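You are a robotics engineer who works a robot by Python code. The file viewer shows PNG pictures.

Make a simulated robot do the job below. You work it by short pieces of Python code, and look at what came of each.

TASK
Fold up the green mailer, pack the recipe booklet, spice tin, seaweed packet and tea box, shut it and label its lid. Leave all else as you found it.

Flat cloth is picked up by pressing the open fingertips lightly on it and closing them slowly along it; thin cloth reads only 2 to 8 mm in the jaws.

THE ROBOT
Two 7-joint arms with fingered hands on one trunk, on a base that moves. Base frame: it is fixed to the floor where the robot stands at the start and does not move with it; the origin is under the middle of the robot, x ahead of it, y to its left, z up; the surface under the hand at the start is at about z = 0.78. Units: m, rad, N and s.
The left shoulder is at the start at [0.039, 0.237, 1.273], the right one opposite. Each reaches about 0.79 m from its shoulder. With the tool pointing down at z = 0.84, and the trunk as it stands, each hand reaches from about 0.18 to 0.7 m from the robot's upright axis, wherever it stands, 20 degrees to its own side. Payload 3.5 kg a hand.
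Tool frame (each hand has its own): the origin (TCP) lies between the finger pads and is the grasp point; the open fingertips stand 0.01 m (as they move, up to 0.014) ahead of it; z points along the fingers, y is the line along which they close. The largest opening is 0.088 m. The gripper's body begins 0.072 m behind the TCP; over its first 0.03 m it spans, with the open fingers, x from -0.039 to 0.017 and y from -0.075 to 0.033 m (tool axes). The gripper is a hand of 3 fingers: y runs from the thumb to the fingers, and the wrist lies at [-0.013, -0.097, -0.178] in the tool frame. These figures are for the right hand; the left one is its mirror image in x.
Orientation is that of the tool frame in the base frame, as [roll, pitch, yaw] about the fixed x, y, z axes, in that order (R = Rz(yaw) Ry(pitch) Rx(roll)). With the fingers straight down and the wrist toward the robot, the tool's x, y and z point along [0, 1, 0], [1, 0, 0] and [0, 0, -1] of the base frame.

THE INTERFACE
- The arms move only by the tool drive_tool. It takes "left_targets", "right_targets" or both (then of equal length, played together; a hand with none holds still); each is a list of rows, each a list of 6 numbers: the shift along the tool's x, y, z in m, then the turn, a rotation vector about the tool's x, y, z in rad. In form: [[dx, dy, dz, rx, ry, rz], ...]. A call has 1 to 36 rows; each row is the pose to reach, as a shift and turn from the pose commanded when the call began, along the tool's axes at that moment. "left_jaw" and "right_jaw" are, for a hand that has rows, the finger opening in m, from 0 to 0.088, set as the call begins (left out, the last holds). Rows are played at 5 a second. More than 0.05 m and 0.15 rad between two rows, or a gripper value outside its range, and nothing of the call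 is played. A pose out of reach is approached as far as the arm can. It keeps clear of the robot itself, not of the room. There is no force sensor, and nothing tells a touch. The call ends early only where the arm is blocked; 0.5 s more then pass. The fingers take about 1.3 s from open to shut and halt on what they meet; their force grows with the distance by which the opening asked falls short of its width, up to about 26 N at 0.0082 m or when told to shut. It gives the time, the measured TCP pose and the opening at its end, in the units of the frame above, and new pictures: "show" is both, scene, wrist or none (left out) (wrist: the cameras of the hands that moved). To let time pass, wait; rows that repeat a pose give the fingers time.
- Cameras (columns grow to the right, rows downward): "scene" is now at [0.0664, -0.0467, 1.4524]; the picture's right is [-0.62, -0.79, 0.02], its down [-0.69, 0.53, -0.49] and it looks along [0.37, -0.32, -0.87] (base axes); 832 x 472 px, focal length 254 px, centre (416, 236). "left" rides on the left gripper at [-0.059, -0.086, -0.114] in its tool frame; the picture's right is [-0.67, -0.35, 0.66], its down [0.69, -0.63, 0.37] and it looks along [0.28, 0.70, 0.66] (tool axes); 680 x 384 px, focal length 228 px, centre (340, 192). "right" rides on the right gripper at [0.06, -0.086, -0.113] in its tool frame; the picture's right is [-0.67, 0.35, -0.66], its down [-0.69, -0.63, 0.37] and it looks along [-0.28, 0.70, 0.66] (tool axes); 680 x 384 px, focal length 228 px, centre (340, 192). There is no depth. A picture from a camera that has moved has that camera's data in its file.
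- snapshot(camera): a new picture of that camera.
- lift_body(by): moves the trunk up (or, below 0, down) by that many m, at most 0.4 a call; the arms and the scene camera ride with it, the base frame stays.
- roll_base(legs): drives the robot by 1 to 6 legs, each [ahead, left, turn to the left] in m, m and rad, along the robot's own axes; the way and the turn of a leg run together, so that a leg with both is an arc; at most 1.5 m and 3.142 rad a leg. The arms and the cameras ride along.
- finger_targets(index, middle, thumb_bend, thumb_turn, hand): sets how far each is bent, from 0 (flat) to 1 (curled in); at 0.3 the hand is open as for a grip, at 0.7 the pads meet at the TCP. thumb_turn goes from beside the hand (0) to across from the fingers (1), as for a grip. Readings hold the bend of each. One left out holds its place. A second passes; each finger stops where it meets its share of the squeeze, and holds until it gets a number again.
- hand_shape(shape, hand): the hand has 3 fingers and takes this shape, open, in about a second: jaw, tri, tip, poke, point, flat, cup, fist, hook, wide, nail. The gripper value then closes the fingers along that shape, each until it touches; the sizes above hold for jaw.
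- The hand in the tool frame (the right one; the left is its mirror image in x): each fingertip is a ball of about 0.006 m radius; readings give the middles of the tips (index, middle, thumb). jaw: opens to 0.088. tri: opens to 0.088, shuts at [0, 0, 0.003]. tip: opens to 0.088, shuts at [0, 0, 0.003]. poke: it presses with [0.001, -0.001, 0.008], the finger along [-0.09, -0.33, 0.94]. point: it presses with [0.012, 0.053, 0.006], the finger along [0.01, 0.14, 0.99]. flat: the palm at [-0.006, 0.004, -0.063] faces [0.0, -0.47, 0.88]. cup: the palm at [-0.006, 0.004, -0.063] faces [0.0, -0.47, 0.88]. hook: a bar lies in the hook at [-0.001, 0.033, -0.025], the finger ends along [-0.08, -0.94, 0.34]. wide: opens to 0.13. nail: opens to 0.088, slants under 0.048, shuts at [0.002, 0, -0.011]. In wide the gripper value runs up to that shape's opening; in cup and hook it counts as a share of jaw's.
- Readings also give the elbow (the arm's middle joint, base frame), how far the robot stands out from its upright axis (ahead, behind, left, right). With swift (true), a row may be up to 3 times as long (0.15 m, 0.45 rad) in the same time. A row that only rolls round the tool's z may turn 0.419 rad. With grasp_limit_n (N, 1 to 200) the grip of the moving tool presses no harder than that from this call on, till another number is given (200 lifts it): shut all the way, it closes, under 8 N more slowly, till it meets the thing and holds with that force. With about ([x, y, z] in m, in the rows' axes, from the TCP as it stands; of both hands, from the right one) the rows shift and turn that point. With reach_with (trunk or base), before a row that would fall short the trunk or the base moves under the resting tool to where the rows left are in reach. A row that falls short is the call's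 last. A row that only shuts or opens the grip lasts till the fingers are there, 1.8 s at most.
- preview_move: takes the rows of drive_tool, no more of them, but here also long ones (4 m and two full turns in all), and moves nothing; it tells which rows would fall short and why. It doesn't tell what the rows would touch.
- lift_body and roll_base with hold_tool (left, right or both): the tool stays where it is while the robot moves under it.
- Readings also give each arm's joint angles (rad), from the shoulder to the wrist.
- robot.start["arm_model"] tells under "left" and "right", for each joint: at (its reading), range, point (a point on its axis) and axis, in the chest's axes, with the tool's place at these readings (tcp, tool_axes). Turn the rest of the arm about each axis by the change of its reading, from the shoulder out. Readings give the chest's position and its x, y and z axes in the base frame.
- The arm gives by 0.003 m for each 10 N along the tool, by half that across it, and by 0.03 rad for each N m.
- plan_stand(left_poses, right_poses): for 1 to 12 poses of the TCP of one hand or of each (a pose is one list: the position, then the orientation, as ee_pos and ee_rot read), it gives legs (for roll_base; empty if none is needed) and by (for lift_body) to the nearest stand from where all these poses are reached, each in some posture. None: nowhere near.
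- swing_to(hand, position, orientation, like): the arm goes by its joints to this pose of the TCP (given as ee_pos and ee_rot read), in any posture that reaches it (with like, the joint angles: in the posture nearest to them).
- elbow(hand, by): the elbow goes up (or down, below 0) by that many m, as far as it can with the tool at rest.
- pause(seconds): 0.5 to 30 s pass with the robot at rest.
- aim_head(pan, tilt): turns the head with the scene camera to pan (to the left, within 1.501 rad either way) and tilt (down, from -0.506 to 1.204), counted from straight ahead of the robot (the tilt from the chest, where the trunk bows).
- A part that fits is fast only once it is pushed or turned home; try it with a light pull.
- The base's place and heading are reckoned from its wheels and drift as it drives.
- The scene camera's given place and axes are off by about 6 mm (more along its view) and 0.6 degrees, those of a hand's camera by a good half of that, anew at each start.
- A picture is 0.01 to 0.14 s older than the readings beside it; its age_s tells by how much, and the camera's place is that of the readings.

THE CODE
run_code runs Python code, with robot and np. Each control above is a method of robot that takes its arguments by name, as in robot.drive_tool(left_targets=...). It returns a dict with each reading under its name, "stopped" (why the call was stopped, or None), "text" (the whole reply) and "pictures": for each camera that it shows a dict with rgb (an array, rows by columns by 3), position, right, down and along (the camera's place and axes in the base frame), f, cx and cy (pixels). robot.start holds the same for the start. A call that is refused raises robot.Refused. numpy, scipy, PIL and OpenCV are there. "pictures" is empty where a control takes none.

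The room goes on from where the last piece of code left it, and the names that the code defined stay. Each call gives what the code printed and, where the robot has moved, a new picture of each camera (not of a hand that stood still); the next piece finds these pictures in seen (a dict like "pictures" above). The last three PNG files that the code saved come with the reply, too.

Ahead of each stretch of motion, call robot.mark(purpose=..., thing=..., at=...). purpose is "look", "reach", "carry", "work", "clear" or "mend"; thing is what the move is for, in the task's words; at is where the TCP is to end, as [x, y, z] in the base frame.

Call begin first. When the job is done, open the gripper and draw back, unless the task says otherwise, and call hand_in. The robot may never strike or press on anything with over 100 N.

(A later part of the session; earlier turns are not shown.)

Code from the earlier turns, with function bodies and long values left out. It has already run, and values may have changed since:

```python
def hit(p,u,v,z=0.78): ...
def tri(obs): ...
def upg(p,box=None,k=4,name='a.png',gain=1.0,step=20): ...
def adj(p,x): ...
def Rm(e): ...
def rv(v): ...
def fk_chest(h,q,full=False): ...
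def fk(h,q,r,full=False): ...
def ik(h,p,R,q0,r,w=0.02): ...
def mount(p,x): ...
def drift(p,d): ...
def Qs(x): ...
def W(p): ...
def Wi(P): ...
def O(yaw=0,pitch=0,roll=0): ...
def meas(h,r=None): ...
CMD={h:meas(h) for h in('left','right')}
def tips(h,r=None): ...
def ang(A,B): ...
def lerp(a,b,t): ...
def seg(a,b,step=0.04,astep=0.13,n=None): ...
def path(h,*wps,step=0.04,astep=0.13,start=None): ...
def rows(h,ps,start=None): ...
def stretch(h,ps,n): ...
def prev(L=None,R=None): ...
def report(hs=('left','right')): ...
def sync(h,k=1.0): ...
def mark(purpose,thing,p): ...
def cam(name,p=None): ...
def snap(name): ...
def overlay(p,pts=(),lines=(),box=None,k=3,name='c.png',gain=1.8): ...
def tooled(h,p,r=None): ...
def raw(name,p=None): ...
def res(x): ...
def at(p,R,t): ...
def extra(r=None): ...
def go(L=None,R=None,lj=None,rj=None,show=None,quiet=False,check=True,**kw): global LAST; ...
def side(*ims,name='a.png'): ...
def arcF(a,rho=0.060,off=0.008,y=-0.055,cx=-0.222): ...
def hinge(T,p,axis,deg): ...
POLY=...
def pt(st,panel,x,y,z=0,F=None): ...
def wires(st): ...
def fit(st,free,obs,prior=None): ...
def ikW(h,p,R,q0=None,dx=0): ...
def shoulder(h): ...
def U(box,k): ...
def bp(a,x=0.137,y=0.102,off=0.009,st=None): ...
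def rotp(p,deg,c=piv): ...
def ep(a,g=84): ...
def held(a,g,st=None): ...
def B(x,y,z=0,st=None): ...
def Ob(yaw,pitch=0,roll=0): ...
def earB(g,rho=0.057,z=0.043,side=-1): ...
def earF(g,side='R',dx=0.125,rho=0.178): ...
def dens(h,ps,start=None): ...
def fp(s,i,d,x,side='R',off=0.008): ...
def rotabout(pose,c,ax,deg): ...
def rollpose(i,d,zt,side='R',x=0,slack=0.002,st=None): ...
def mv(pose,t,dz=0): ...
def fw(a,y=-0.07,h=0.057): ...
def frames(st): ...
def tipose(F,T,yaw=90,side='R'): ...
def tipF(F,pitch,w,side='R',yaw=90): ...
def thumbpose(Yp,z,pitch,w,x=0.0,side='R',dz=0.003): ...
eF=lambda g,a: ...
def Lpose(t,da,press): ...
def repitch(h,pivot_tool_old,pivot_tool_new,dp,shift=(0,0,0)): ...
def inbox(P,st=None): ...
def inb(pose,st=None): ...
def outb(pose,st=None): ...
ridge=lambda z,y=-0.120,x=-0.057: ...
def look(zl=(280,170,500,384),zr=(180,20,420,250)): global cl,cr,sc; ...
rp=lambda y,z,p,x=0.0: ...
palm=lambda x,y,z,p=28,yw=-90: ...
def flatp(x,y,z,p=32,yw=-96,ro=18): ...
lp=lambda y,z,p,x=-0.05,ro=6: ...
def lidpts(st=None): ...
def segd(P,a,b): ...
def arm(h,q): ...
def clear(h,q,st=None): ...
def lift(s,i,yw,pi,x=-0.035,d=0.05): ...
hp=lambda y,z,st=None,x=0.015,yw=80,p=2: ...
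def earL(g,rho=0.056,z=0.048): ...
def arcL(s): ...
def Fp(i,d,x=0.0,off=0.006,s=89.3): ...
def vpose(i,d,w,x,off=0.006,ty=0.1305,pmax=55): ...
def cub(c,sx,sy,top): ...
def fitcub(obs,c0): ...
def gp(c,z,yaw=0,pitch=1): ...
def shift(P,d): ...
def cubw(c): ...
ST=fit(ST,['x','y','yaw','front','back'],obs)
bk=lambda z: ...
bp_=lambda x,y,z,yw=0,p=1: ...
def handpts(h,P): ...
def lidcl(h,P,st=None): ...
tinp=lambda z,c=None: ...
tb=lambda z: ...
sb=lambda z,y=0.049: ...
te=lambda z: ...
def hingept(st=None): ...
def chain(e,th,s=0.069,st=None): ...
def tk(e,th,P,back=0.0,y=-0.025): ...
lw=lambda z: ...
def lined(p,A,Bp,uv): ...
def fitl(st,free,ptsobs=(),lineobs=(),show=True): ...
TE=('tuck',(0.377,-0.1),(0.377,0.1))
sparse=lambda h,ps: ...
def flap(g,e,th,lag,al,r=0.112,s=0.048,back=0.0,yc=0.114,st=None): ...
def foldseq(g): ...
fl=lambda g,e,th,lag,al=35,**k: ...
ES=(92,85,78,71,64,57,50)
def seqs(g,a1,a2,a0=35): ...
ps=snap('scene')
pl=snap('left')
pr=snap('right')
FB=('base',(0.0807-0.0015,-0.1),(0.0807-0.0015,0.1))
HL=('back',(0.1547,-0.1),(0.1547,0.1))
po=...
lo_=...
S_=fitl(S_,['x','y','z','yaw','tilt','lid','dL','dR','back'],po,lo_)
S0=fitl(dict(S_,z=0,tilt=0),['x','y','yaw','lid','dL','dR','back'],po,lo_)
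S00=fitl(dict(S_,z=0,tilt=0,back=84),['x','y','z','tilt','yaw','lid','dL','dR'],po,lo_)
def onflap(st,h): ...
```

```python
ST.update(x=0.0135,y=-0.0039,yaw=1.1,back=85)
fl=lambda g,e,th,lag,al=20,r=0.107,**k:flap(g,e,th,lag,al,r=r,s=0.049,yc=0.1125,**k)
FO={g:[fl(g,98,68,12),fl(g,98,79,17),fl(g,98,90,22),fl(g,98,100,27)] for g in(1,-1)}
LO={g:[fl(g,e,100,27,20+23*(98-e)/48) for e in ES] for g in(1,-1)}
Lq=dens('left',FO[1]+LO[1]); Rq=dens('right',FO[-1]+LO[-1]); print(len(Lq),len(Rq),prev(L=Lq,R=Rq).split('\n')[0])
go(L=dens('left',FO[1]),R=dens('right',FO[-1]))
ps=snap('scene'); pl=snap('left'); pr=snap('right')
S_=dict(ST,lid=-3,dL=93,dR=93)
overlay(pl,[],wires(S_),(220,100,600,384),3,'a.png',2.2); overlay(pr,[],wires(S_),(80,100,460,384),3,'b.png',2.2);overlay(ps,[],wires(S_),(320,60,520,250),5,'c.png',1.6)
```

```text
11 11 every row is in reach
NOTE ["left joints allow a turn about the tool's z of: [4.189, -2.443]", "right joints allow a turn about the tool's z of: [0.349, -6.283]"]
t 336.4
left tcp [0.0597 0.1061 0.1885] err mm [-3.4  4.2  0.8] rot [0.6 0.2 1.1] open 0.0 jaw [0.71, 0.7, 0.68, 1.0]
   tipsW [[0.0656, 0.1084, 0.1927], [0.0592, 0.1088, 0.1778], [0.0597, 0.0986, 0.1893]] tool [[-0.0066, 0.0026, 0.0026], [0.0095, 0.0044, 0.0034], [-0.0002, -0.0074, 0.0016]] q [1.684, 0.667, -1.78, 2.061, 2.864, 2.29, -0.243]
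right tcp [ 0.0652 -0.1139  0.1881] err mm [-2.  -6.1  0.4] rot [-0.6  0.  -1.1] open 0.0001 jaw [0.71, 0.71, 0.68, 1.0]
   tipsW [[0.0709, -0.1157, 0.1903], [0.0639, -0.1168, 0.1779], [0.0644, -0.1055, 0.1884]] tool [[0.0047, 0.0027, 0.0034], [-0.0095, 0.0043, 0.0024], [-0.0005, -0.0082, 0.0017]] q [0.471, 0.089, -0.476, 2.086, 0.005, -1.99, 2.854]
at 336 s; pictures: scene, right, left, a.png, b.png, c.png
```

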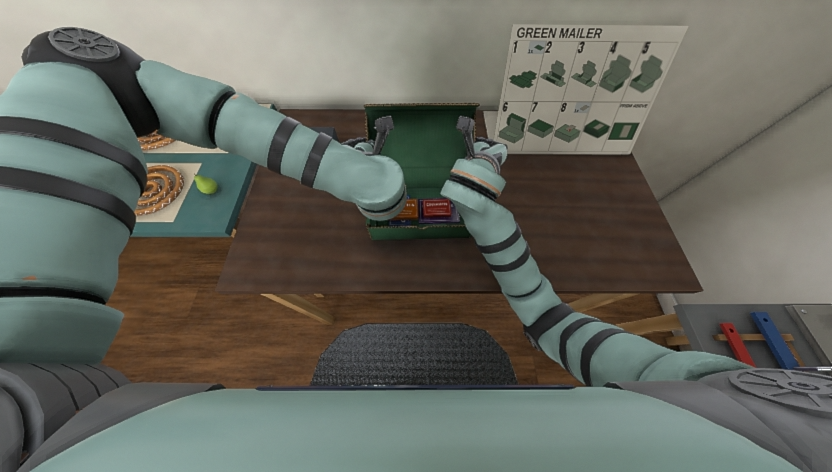

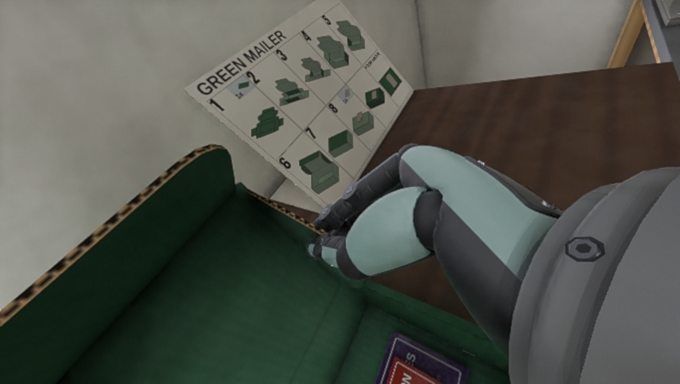

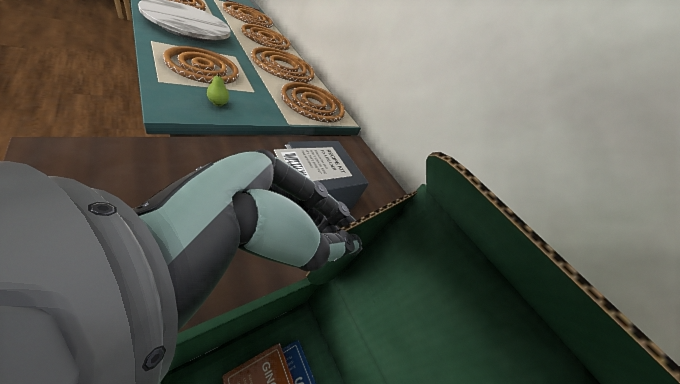

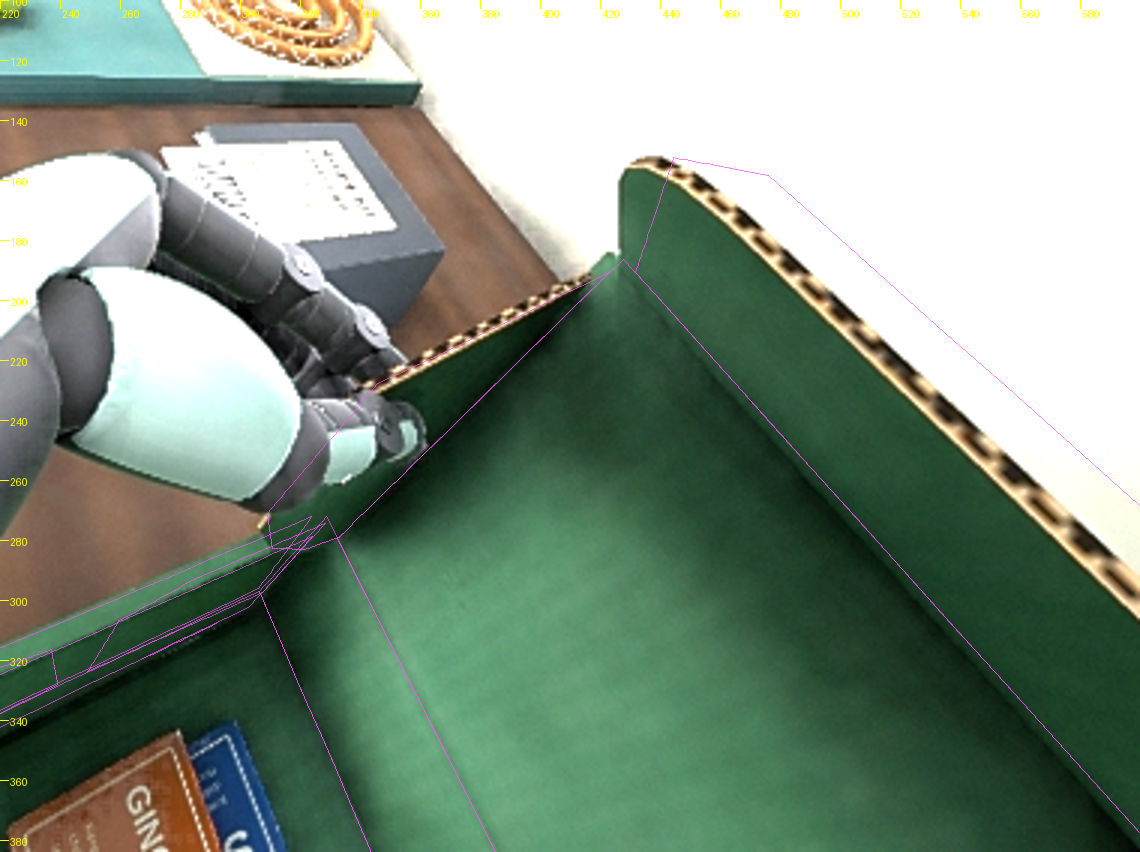

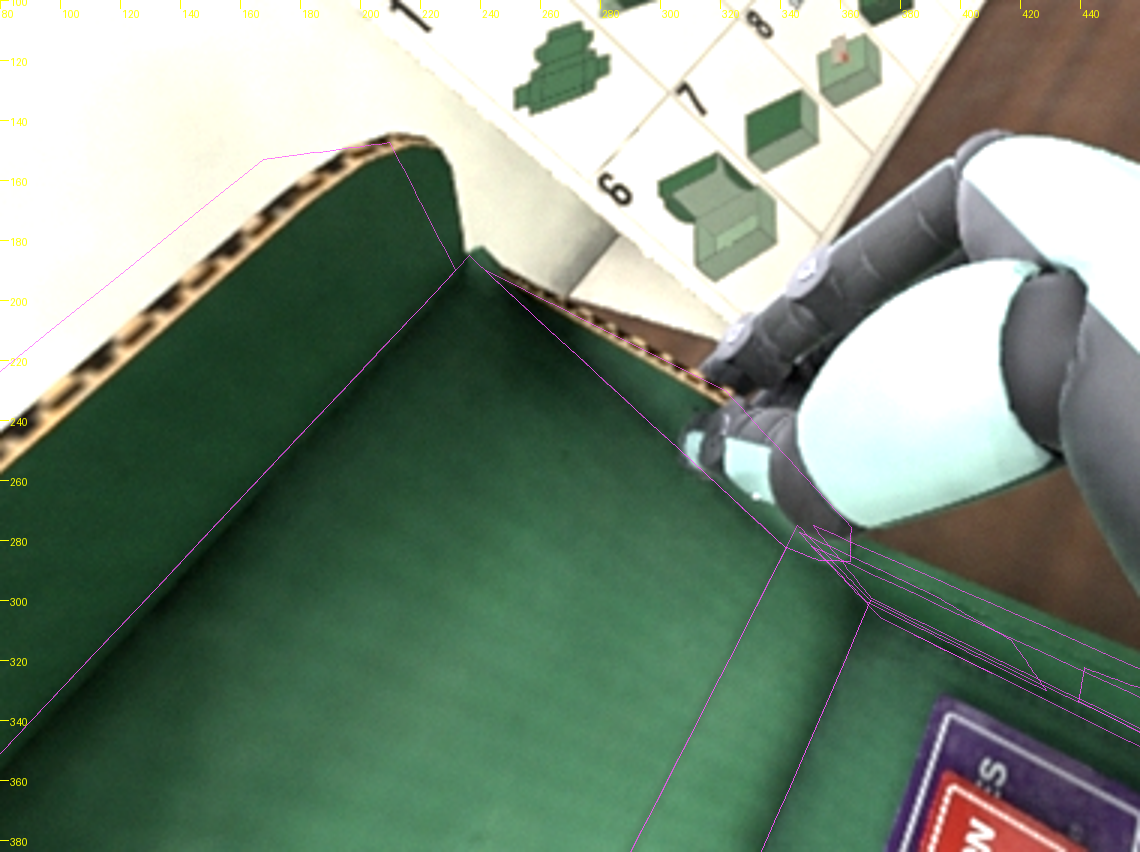

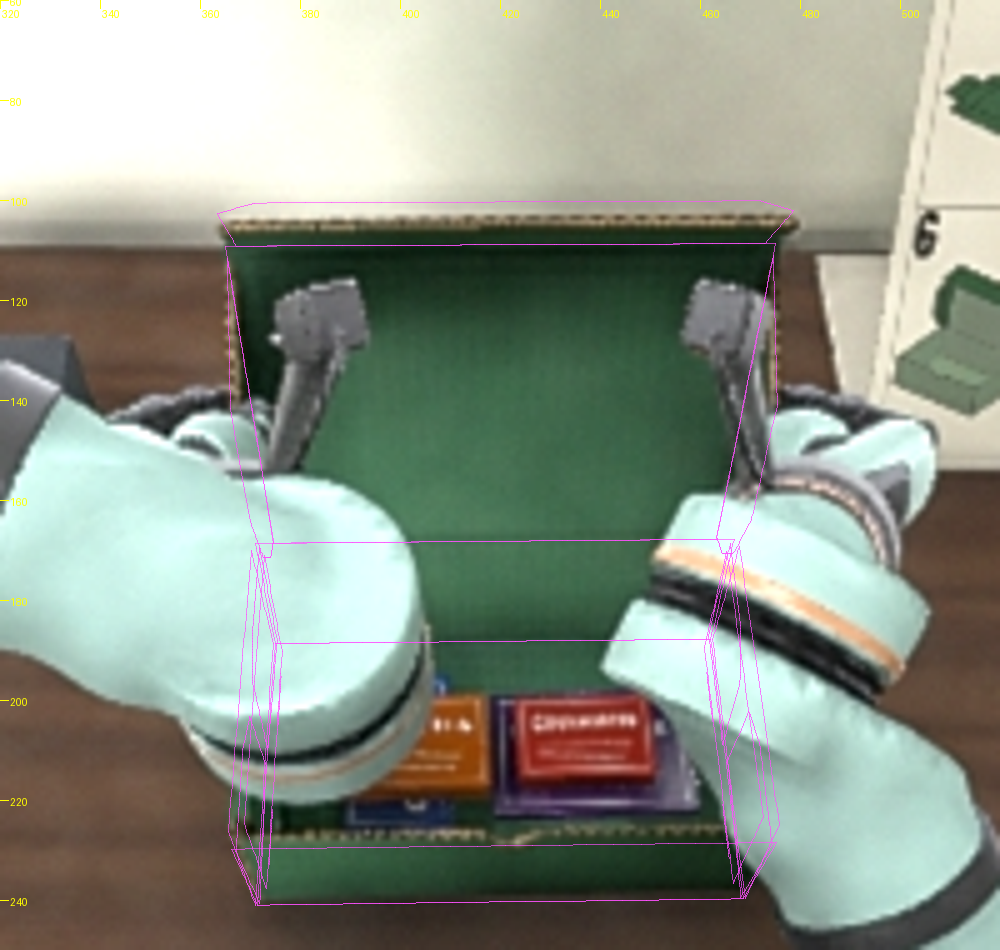

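```python
ST.update(x=0.012,y=-0.0045,back=87)
LO={g:[fl(g,e,101,28,20+23*(98-e)/48) for e in ES] for g in(1,-1)}
Lq=dens('left',LO[1]); Rq=dens('right',LO[-1]); print(len(Lq),len(Rq),prev(L=Lq,R=Rq).split('\n')[0])
mark('work','green mailer',LO[-1][-1][0])
go(L=dens('left',LO[1][:4]),R=dens('right',LO[-1][:4]))
ps=snap('scene'); pl=snap('left'); pr=snap('right')
S_=dict(ST,lid=180-87-71,dL=95,dR=95,tuck=55)
overlay(pl,[],wires(S_),(140,100,520,384),3,'a.png',2.6); overlay(pr,[],wires(S_),(160,100,540,384),3,'b.png',2.6);overlay(ps,[],wires(S_),(320,80,520,270),5,'c.png',1.6)
```

```text
7 7 every row is in reach
NOTE ["left joints allow a turn about the tool's z of: [0.698, -1.92]", "right joints allow a turn about the tool's z of: [0.524, -5.76]"]
t 337.8
left tcp [0.0113 0.1036 0.1619] err mm [-0.2  4.   1.9] rot [ 0.7 -0.3  1.1] open 0.0006 jaw [0.71, 0.69, 0.68, 1.0]
   tipsW [[0.016, 0.1059, 0.1654], [0.0145, 0.108, 0.1515], [0.0109, 0.0958, 0.1635]] tool [[-0.0047, 0.0028, 0.0031], [0.0089, 0.0066, 0.0037], [-0.0007, -0.0078, 0.0015]] q [1.735, 0.44, -2.089, 2.112, 2.44, 2.728, -0.098]
right tcp [ 0.0132 -0.1141  0.1624] err mm [-2.3 -5.5  2.4] rot [-0.1 -0.4 -1.4] open 0.0001 jaw [0.7, 0.7, 0.68, 1.0]
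   tipsW [[0.0182, -0.1161, 0.1659], [0.0163, -0.117, 0.1565], [0.0128, -0.1061, 0.1652]] tool [[0.0047, 0.0027, 0.0034], [-0.0047, 0.0046, 0.0031], [0.0018, -0.0081, 0.0016]] q [0.206, 0.178, -0.656, 2.159, -0.443, -1.625, 3.025]
at 338 s; pictures: scene, right, left, a.png, b.png, c.png
```

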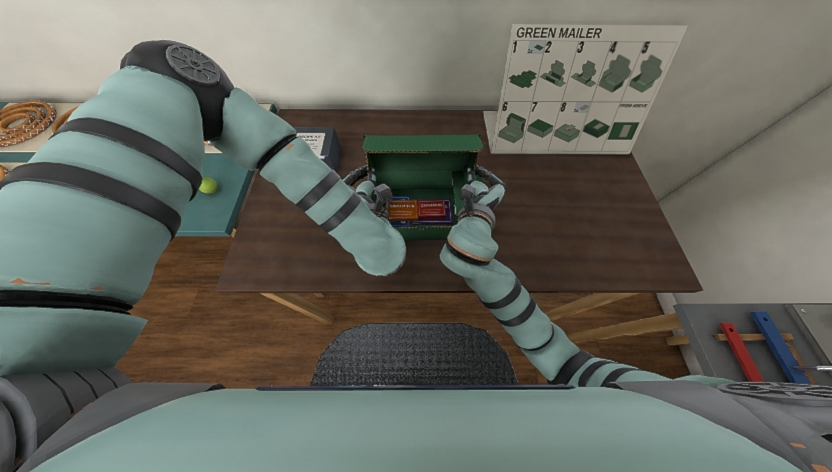

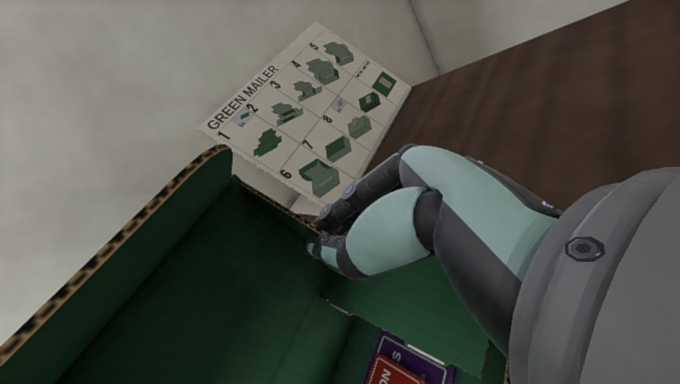

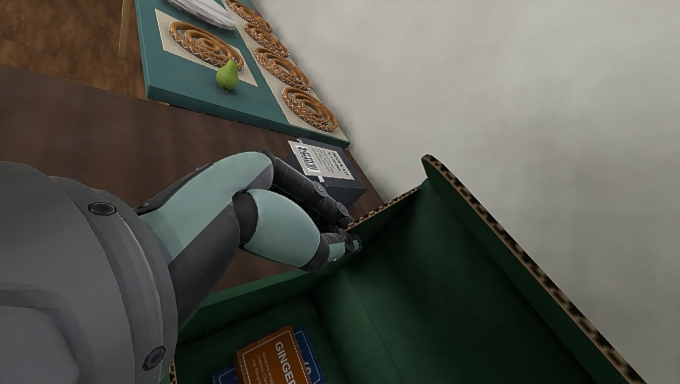

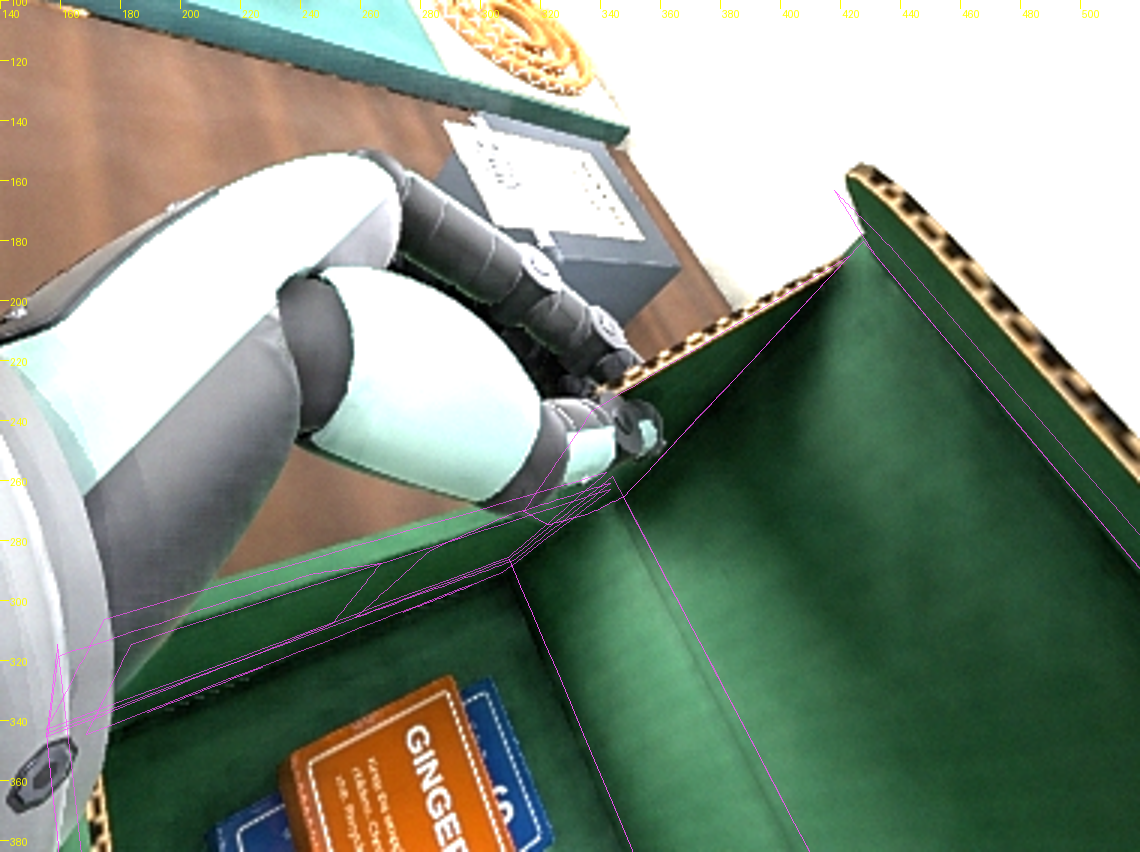

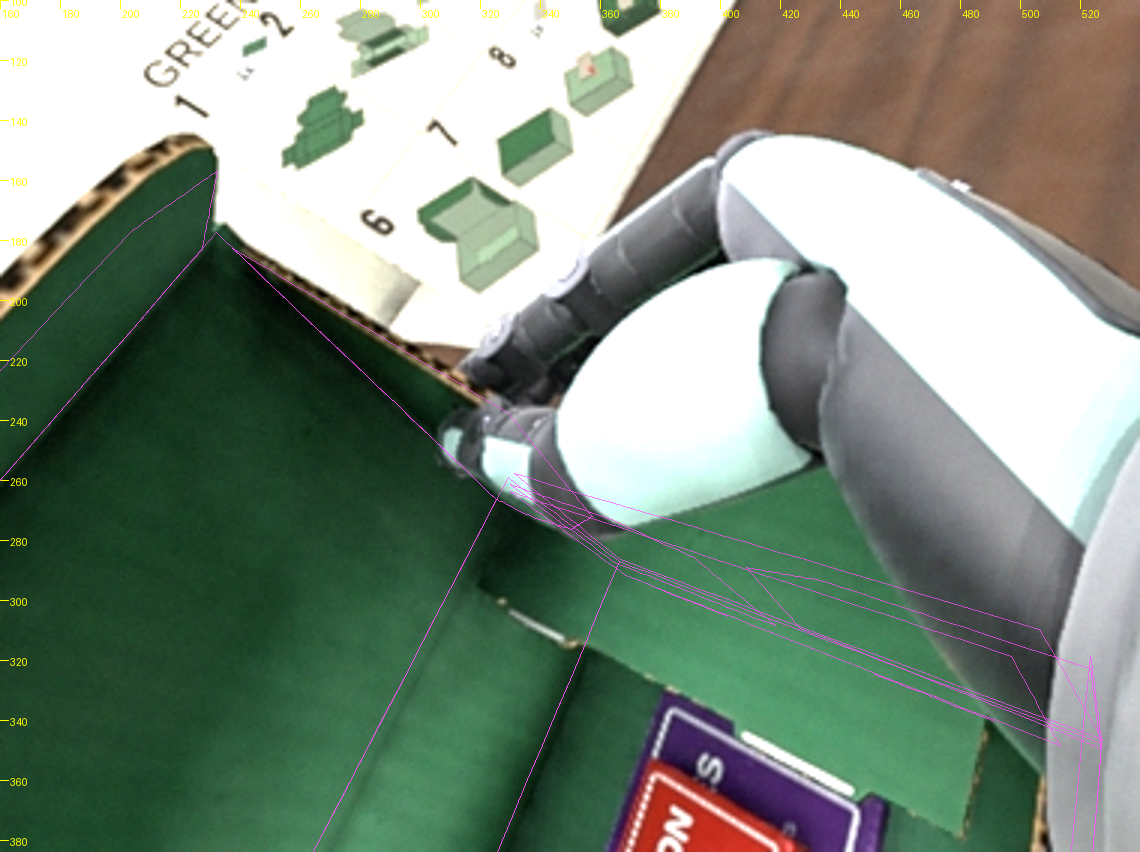

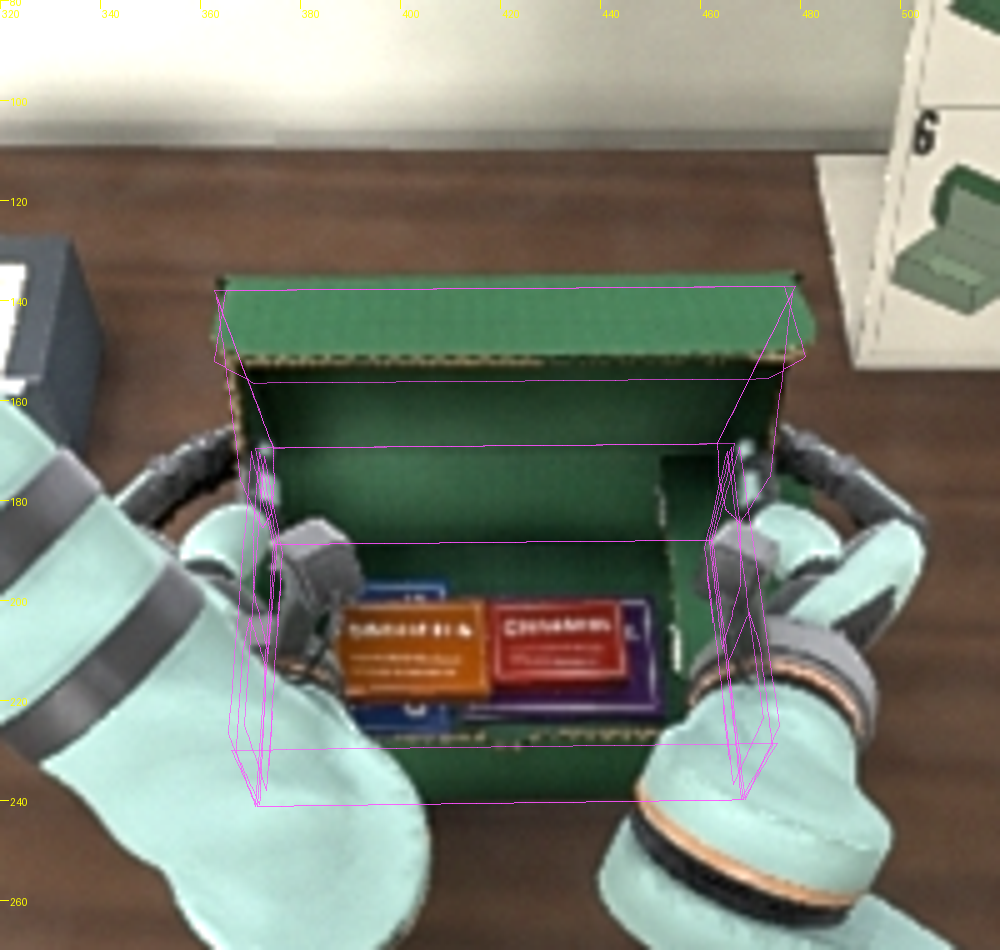

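```python
upg(ps,(400,140,520,250),9,'a.png',2.0,10)
upg(pr,(280,220,540,384),5,'b.png',2.6,10)
upg(pl,(150,230,420,384),4,'c.png',2.6,10)
print(POLY)
```

```text
{'base': [(0.0807, 0.1215), (0.0807, -0.1215), (-0.0807, -0.1215), (-0.0807, 0.1215)], 'front': [(-0.0807, 0.1215), (-0.1547, 0.1215), (-0.1547, -0.1215), (-0.0807, -0.1215)], 'back': [(0.0807, 0.1215), (0.1547, 0.1215), (0.1547, -0.1215), (0.0807, -0.1215)], 'lid': [(0.1547, 0.1125), (0.308, 0.1125), (0.308, -0.1125), (0.1547, -0.1125)], 'tuck': [(0.308, 0.108), (0.362, 0.106), (0.377, 0.09), (0.377, -0.09), (0.362, -0.106), (0.308, -0.108)], 'dL': [(0.156, 0.1125), (0.163, 0.133), (0.185, 0.158), (0.222, 0.178), (0.278, 0.178), (0.303, 0.1125)], 'eBL': [(0.083, 0.12), (0.083, 0.196), (0.136, 0.196), (0.149, 0.172), (0.152, 0.12)], 'eFL': [(-0.083, 0.12), (-0.083, 0.196), (-0.136, 0.196), (-0.149, 0.172), (-0.152, 0.12)], 'sL': [(0.0807, 0.1225), (0.0807, 0.198), (-0.0807, 0.198), (-0.0807, 0.1225)], 'iL': [(0.077, 0.205), (0.073, 0.279), (-0.073, 0.279), (-0.077, 0.205)], 'dR': [(0.156, -0.1125), (0.163, -0.133), (0.185, -0.158), (0.222, -0.178), (0.278, -0.178), (0.303, -0.1125)], 'eBR': [(0.083, -0.12), (0.083, -0.196), (0.136, -0.196), (0.149, -0.172), (0.152, -0.12)], 'eFR': [(-0.083, -0.12), (-0.083, -0.196), (-0.136, -0.196), (-0.149, -0.172), (-0.152, -0.12)], 'sR': [(0.0807, -0.1225), (0.0807, -0.198), (-0.0807, -0.198), (-0.0807, -0.1225)], 'iR': [(0.077, -0.205), (0.073, -0.279), (-0.073, -0.279), (-0.077, -0.205)]}
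at 338 s; pictures: a.png, b.png, c.png
```

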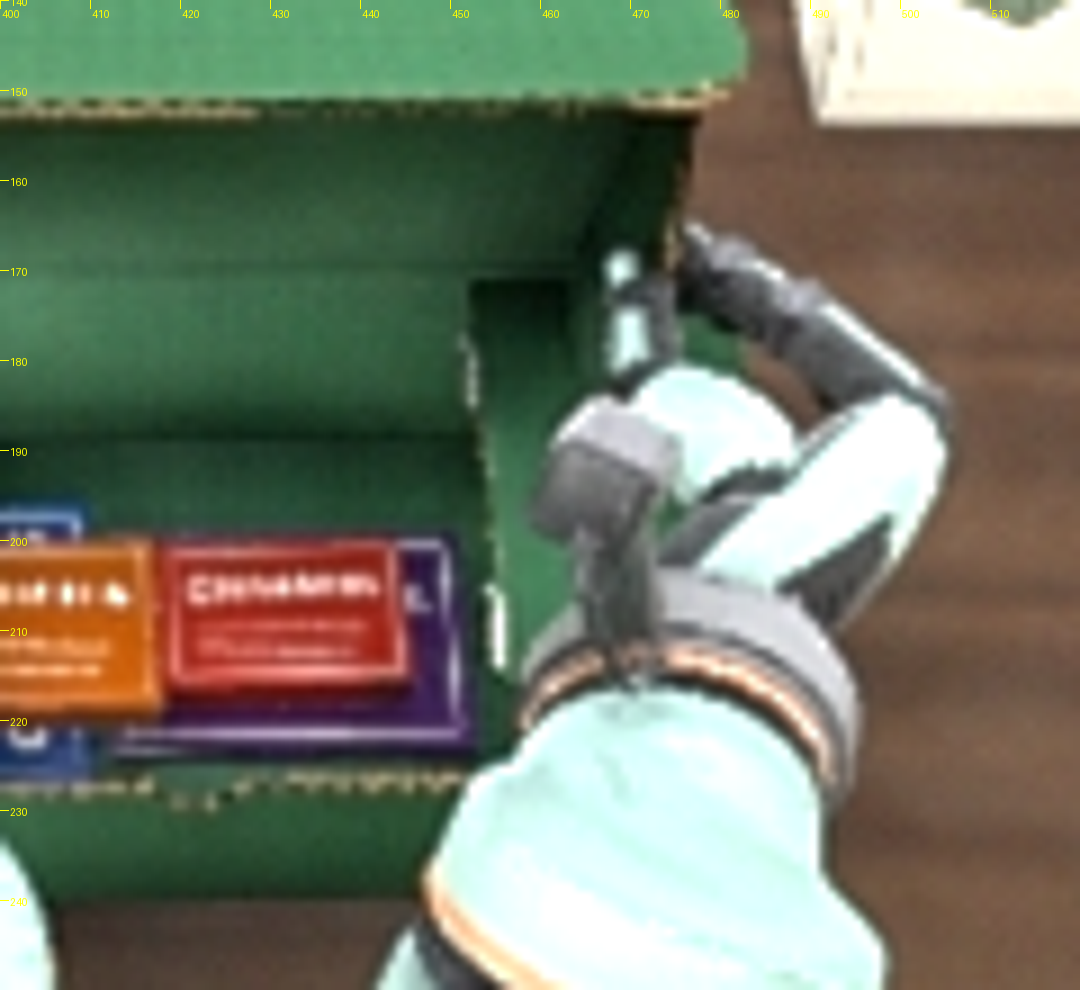

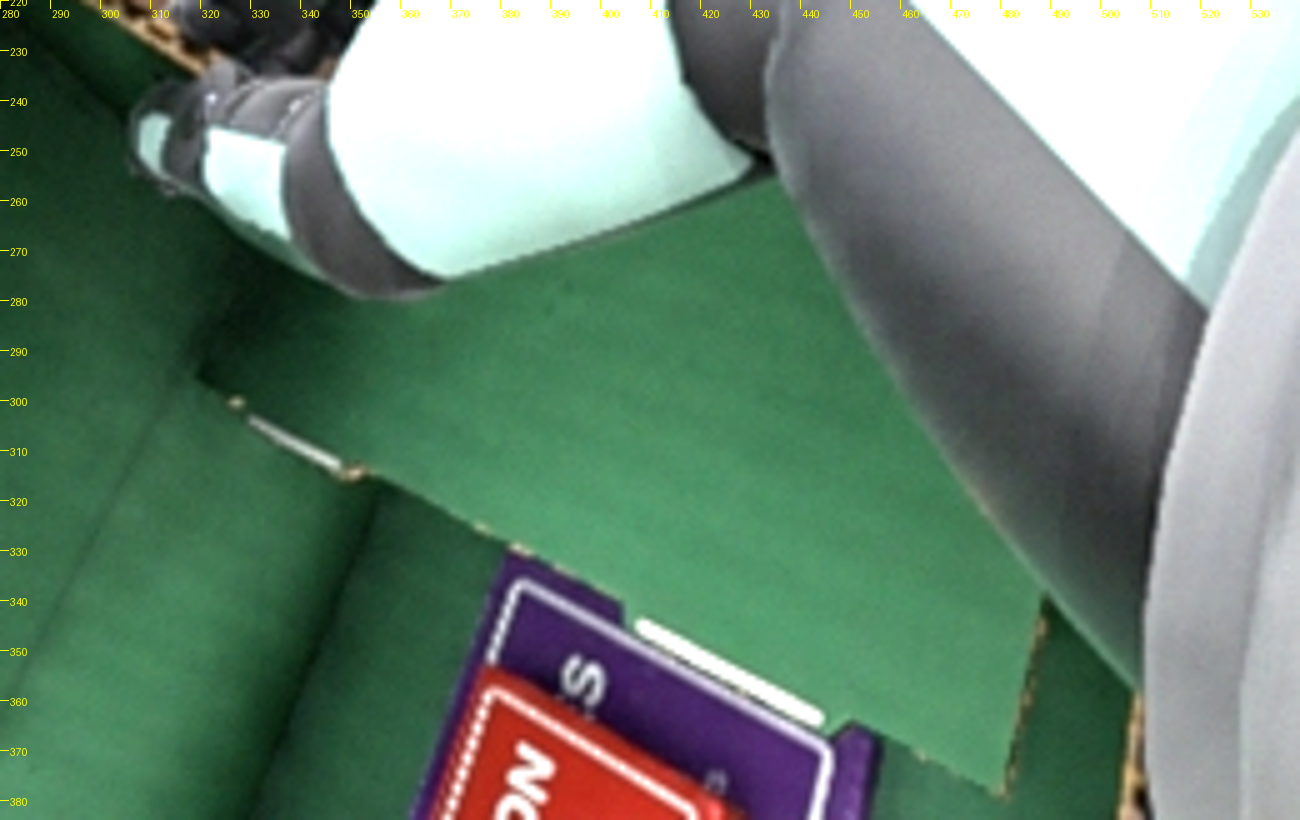

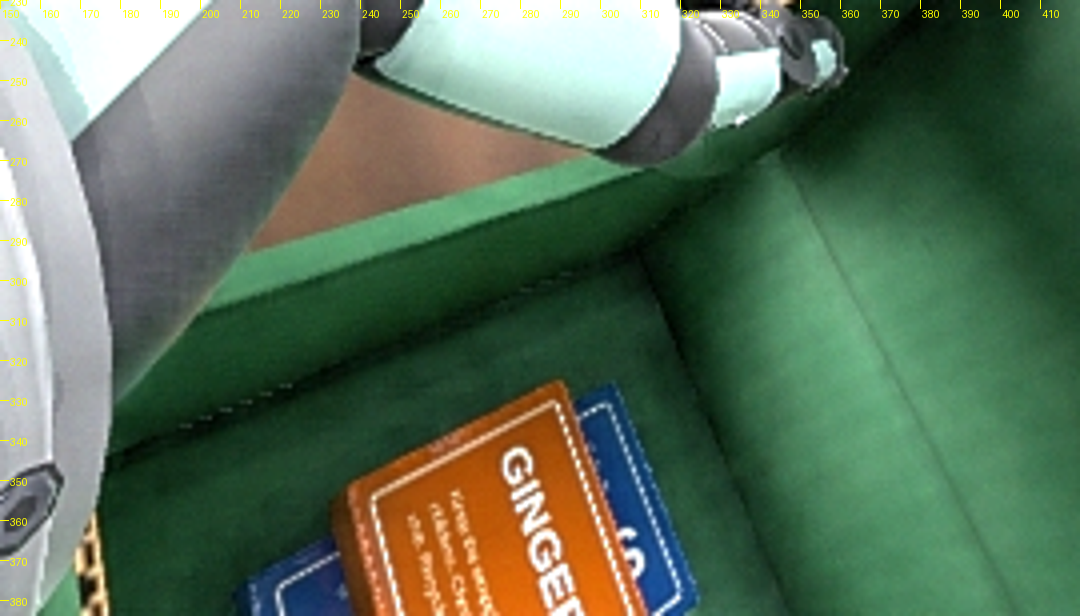

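```python
import linecache,re
ks=sorted([k for k in linecache.cache if re.fullmatch(r'code\d+',k)],key=lambda k:int(k[4:]))
S_=dict(ST,lid=22,dL=95,dR=95,tuck=52,sR=65,iR=110,kR=0)
po=[(pr,(319,296),'iR',0.073,-0.279),(pr,(481,379),'iR',-0.073,-0.279),(ps,(452,171.5),'iR',0.073,-0.279),(pl,(427,177),'lid',0.308,0.1135),(pr,(233,175.5),'lid',0.308,-0.1135),(ps,(364,135.5),'lid',0.308,0.1135),(ps,(480,134.5),'lid',0.308,-0.1135)]
FT_=('front',(-0.1547,-0.1),(-0.1547,0.1)); FBo=('base',(-0.0807,-0.1),(-0.0807,0.1))
lo_=[(ps,(410,188.7),*FB),(ps,(450,188.3),*FB),(ps,(410,169.7),*HL),(ps,(450,169.4),*HL),(pl,(310,294),*FB),(pl,(346,380),*FB),(pl,(346,272),*HL),(pl,(401,380),*HL),(pr,(355,317),*FB),(pr,(329,382),*FB),(pr,(315,296),*HL),(pr,(282,358),*HL),
 (ps,(405,227.5),*FT_),(ps,(450,226.3),*FT_),(ps,(410,240.2),*FBo),(ps,(440,239.8),*FBo),(pr,(488,340),'iR',(-0.073,-0.279),(-0.077,-0.205)),(ps,(482.5,181),'sR',(-0.08,-0.198),(0.08,-0.198)),
 (pl,(215,292),'sL',(-0.08,0.198),(0.08,0.198)),(pl,(297,268),'sL',(-0.08,0.198),(0.08,0.198)),(ps,(400,152),*TE),(ps,(460,151.5),*TE)]
S_=fitl(S_,['x','y','z','yaw','tilt','lid','back','sR','iR','tuck'],po,lo_)
for a in [('iR',0,-0.279),('iR',0,-0.205),('sR',0,-0.198)]: print(a,inbox(pt(S_,*a)).round(4))
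overlay(pr,[],wires(S_),(160,100,540,384),3,'b.png',2.6);overlay(ps,[],wires(S_),(320,80,520,270),5,'c.png',1.6)
print([onflap(S_,h) for h in('left','right')])
```

```text
{'x': 0.0103, 'y': -0.0039, 'z': 0.0017, 'yaw': 1.0454, 'tilt': 1.3693, 'lid': 16.6414, 'back': 91.7136, 'sR': 59.3465, 'iR': 119.5016, 'tuck': 50.718} res [ 0.7  0.2 -1.8 -0.1  0.2  1.3  0.7  0.2 -1.9 -0.2 -2.1  2.3 -0.4  2.5  0.8  0.8  1.4  1.4 -0.7 -0.8 -1.  -1.6  1.3  0.5 -0.2  0.8  1.2  1.9  0.5  0.5 -0.2
 -0.7 -0.4 -1.6 -0.   0. ]
('iR', 0, -0.279) [-0.     -0.083   0.0743]
('iR', 0, -0.205) [-0.0001 -0.157   0.0728]
('sR', 0, -0.198) [-0.0003 -0.1604  0.0667]
[array([0.1055, 0.0472, 0.0032]), array([0.1081, 0.0483, 0.0008])]
at 338 s; pictures: b.png, c.png
```

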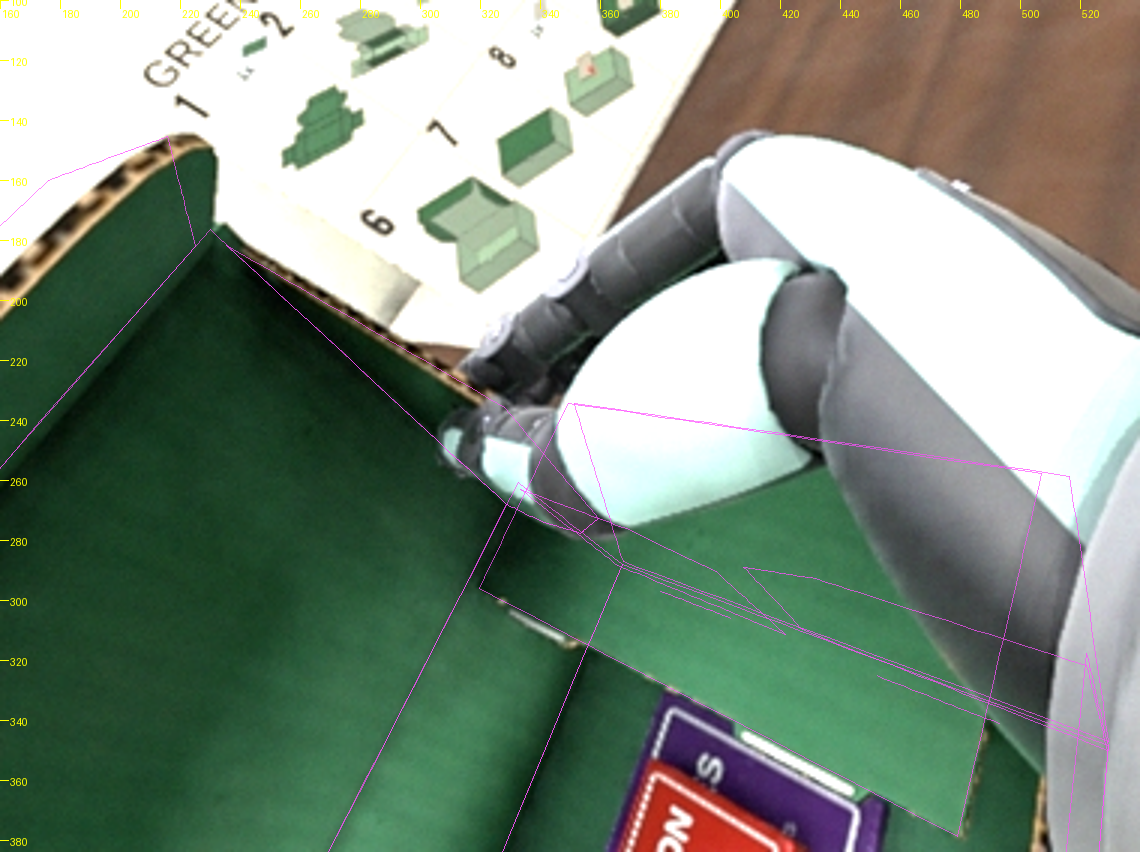

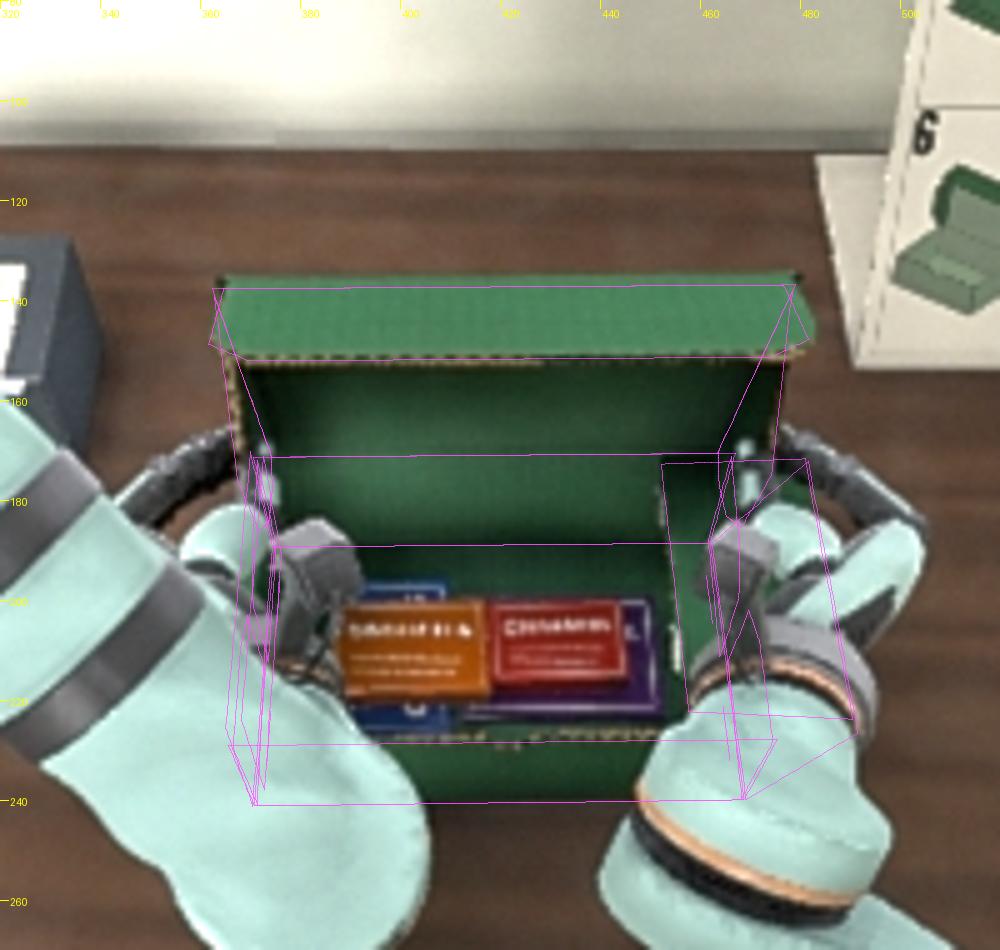

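```python
ST.update(x=0.011,y=-0.004,yaw=1.0,back=87)
UN={g:[fl(g,e,100,27,20+23*(98-e)/48) for e in (78,85,92)]+[fl(g,97,97,25),fl(g,97,82,18),fl(g,97,67,12),fl(g,97,54,5),fl(g,97,44,0)] for g in(1,-1)}
Lq=dens('left',UN[1]); Rq=dens('right',UN[-1]); print(len(Lq),len(Rq),prev(L=Lq,R=Rq).split('\n')[0])
mark('mend','green mailer',UN[-1][-1][0])
go(L=Lq,R=Rq)
go(L=[CMD['left']],R=[CMD['right']],lj=0.04,rj=0.04,quiet=True)
ps=snap('scene'); pl=snap('left'); pr=snap('right')
S_=dict(ST,back=85,lid=-2,dL=43,dR=43,tuck=51,sR=52,iR=105,kR=0)
overlay(pl,[],wires(S_),(220,100,600,384),3,'a.png',2.2); overlay(pr,[],wires(S_),(160,100,540,384),3,'b.png',2.2);overlay(ps,[],wires(S_),(320,80,520,270),5,'c.png',1.6)
```

```text
10 10 every row is in reach
NOTE ["left joints allow a turn about the tool's z of: [4.712, 0.0]", "right joints allow a turn about the tool's z of: [1.047, -5.585]"]
t 340.3
left tcp [0.0698 0.1476 0.186 ] err mm [-0.6  0.7  0.5] rot [-0.2 -0.2  0. ] open 0.0003 jaw [0.71, 0.71, 0.68, 1.0]
   tipsW [[0.0748, 0.1459, 0.1914], [0.0701, 0.1491, 0.1762], [0.0653, 0.1393, 0.1863]] tool [[-0.0071, 0.0019, 0.002], [0.0091, 0.0022, 0.0032], [-0.0007, -0.009, 0.0026]] q [1.243, 1.136, -1.482, 2.217, 2.716, 1.412, -0.41]
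right tcp [ 0.0735 -0.1528  0.1865] err mm [-2.1 -0.1  1. ] rot [-0.1  0.  -0. ] open 0.0001 jaw [0.71, 0.71, 0.68, 1.0]
   tipsW [[0.078, -0.1501, 0.1896], [0.0724, -0.1549, 0.1774], [0.0692, -0.1447, 0.1883]] tool [[0.005, 0.0012, 0.0032], [-0.0091, 0.0015, 0.0017], [0.0022, -0.0088, 0.0022]] q [0.358, 0.534, -0.298, 2.18, 0.445, -1.307, 2.295]
NOTE ["left joints allow a turn about the tool's z of: [4.712, 0.0]", "right joints allow a turn about the tool's z of: [1.047, -5.585]"]
at 342 s; pictures: scene, right, left, a.png, b.png, c.png
```

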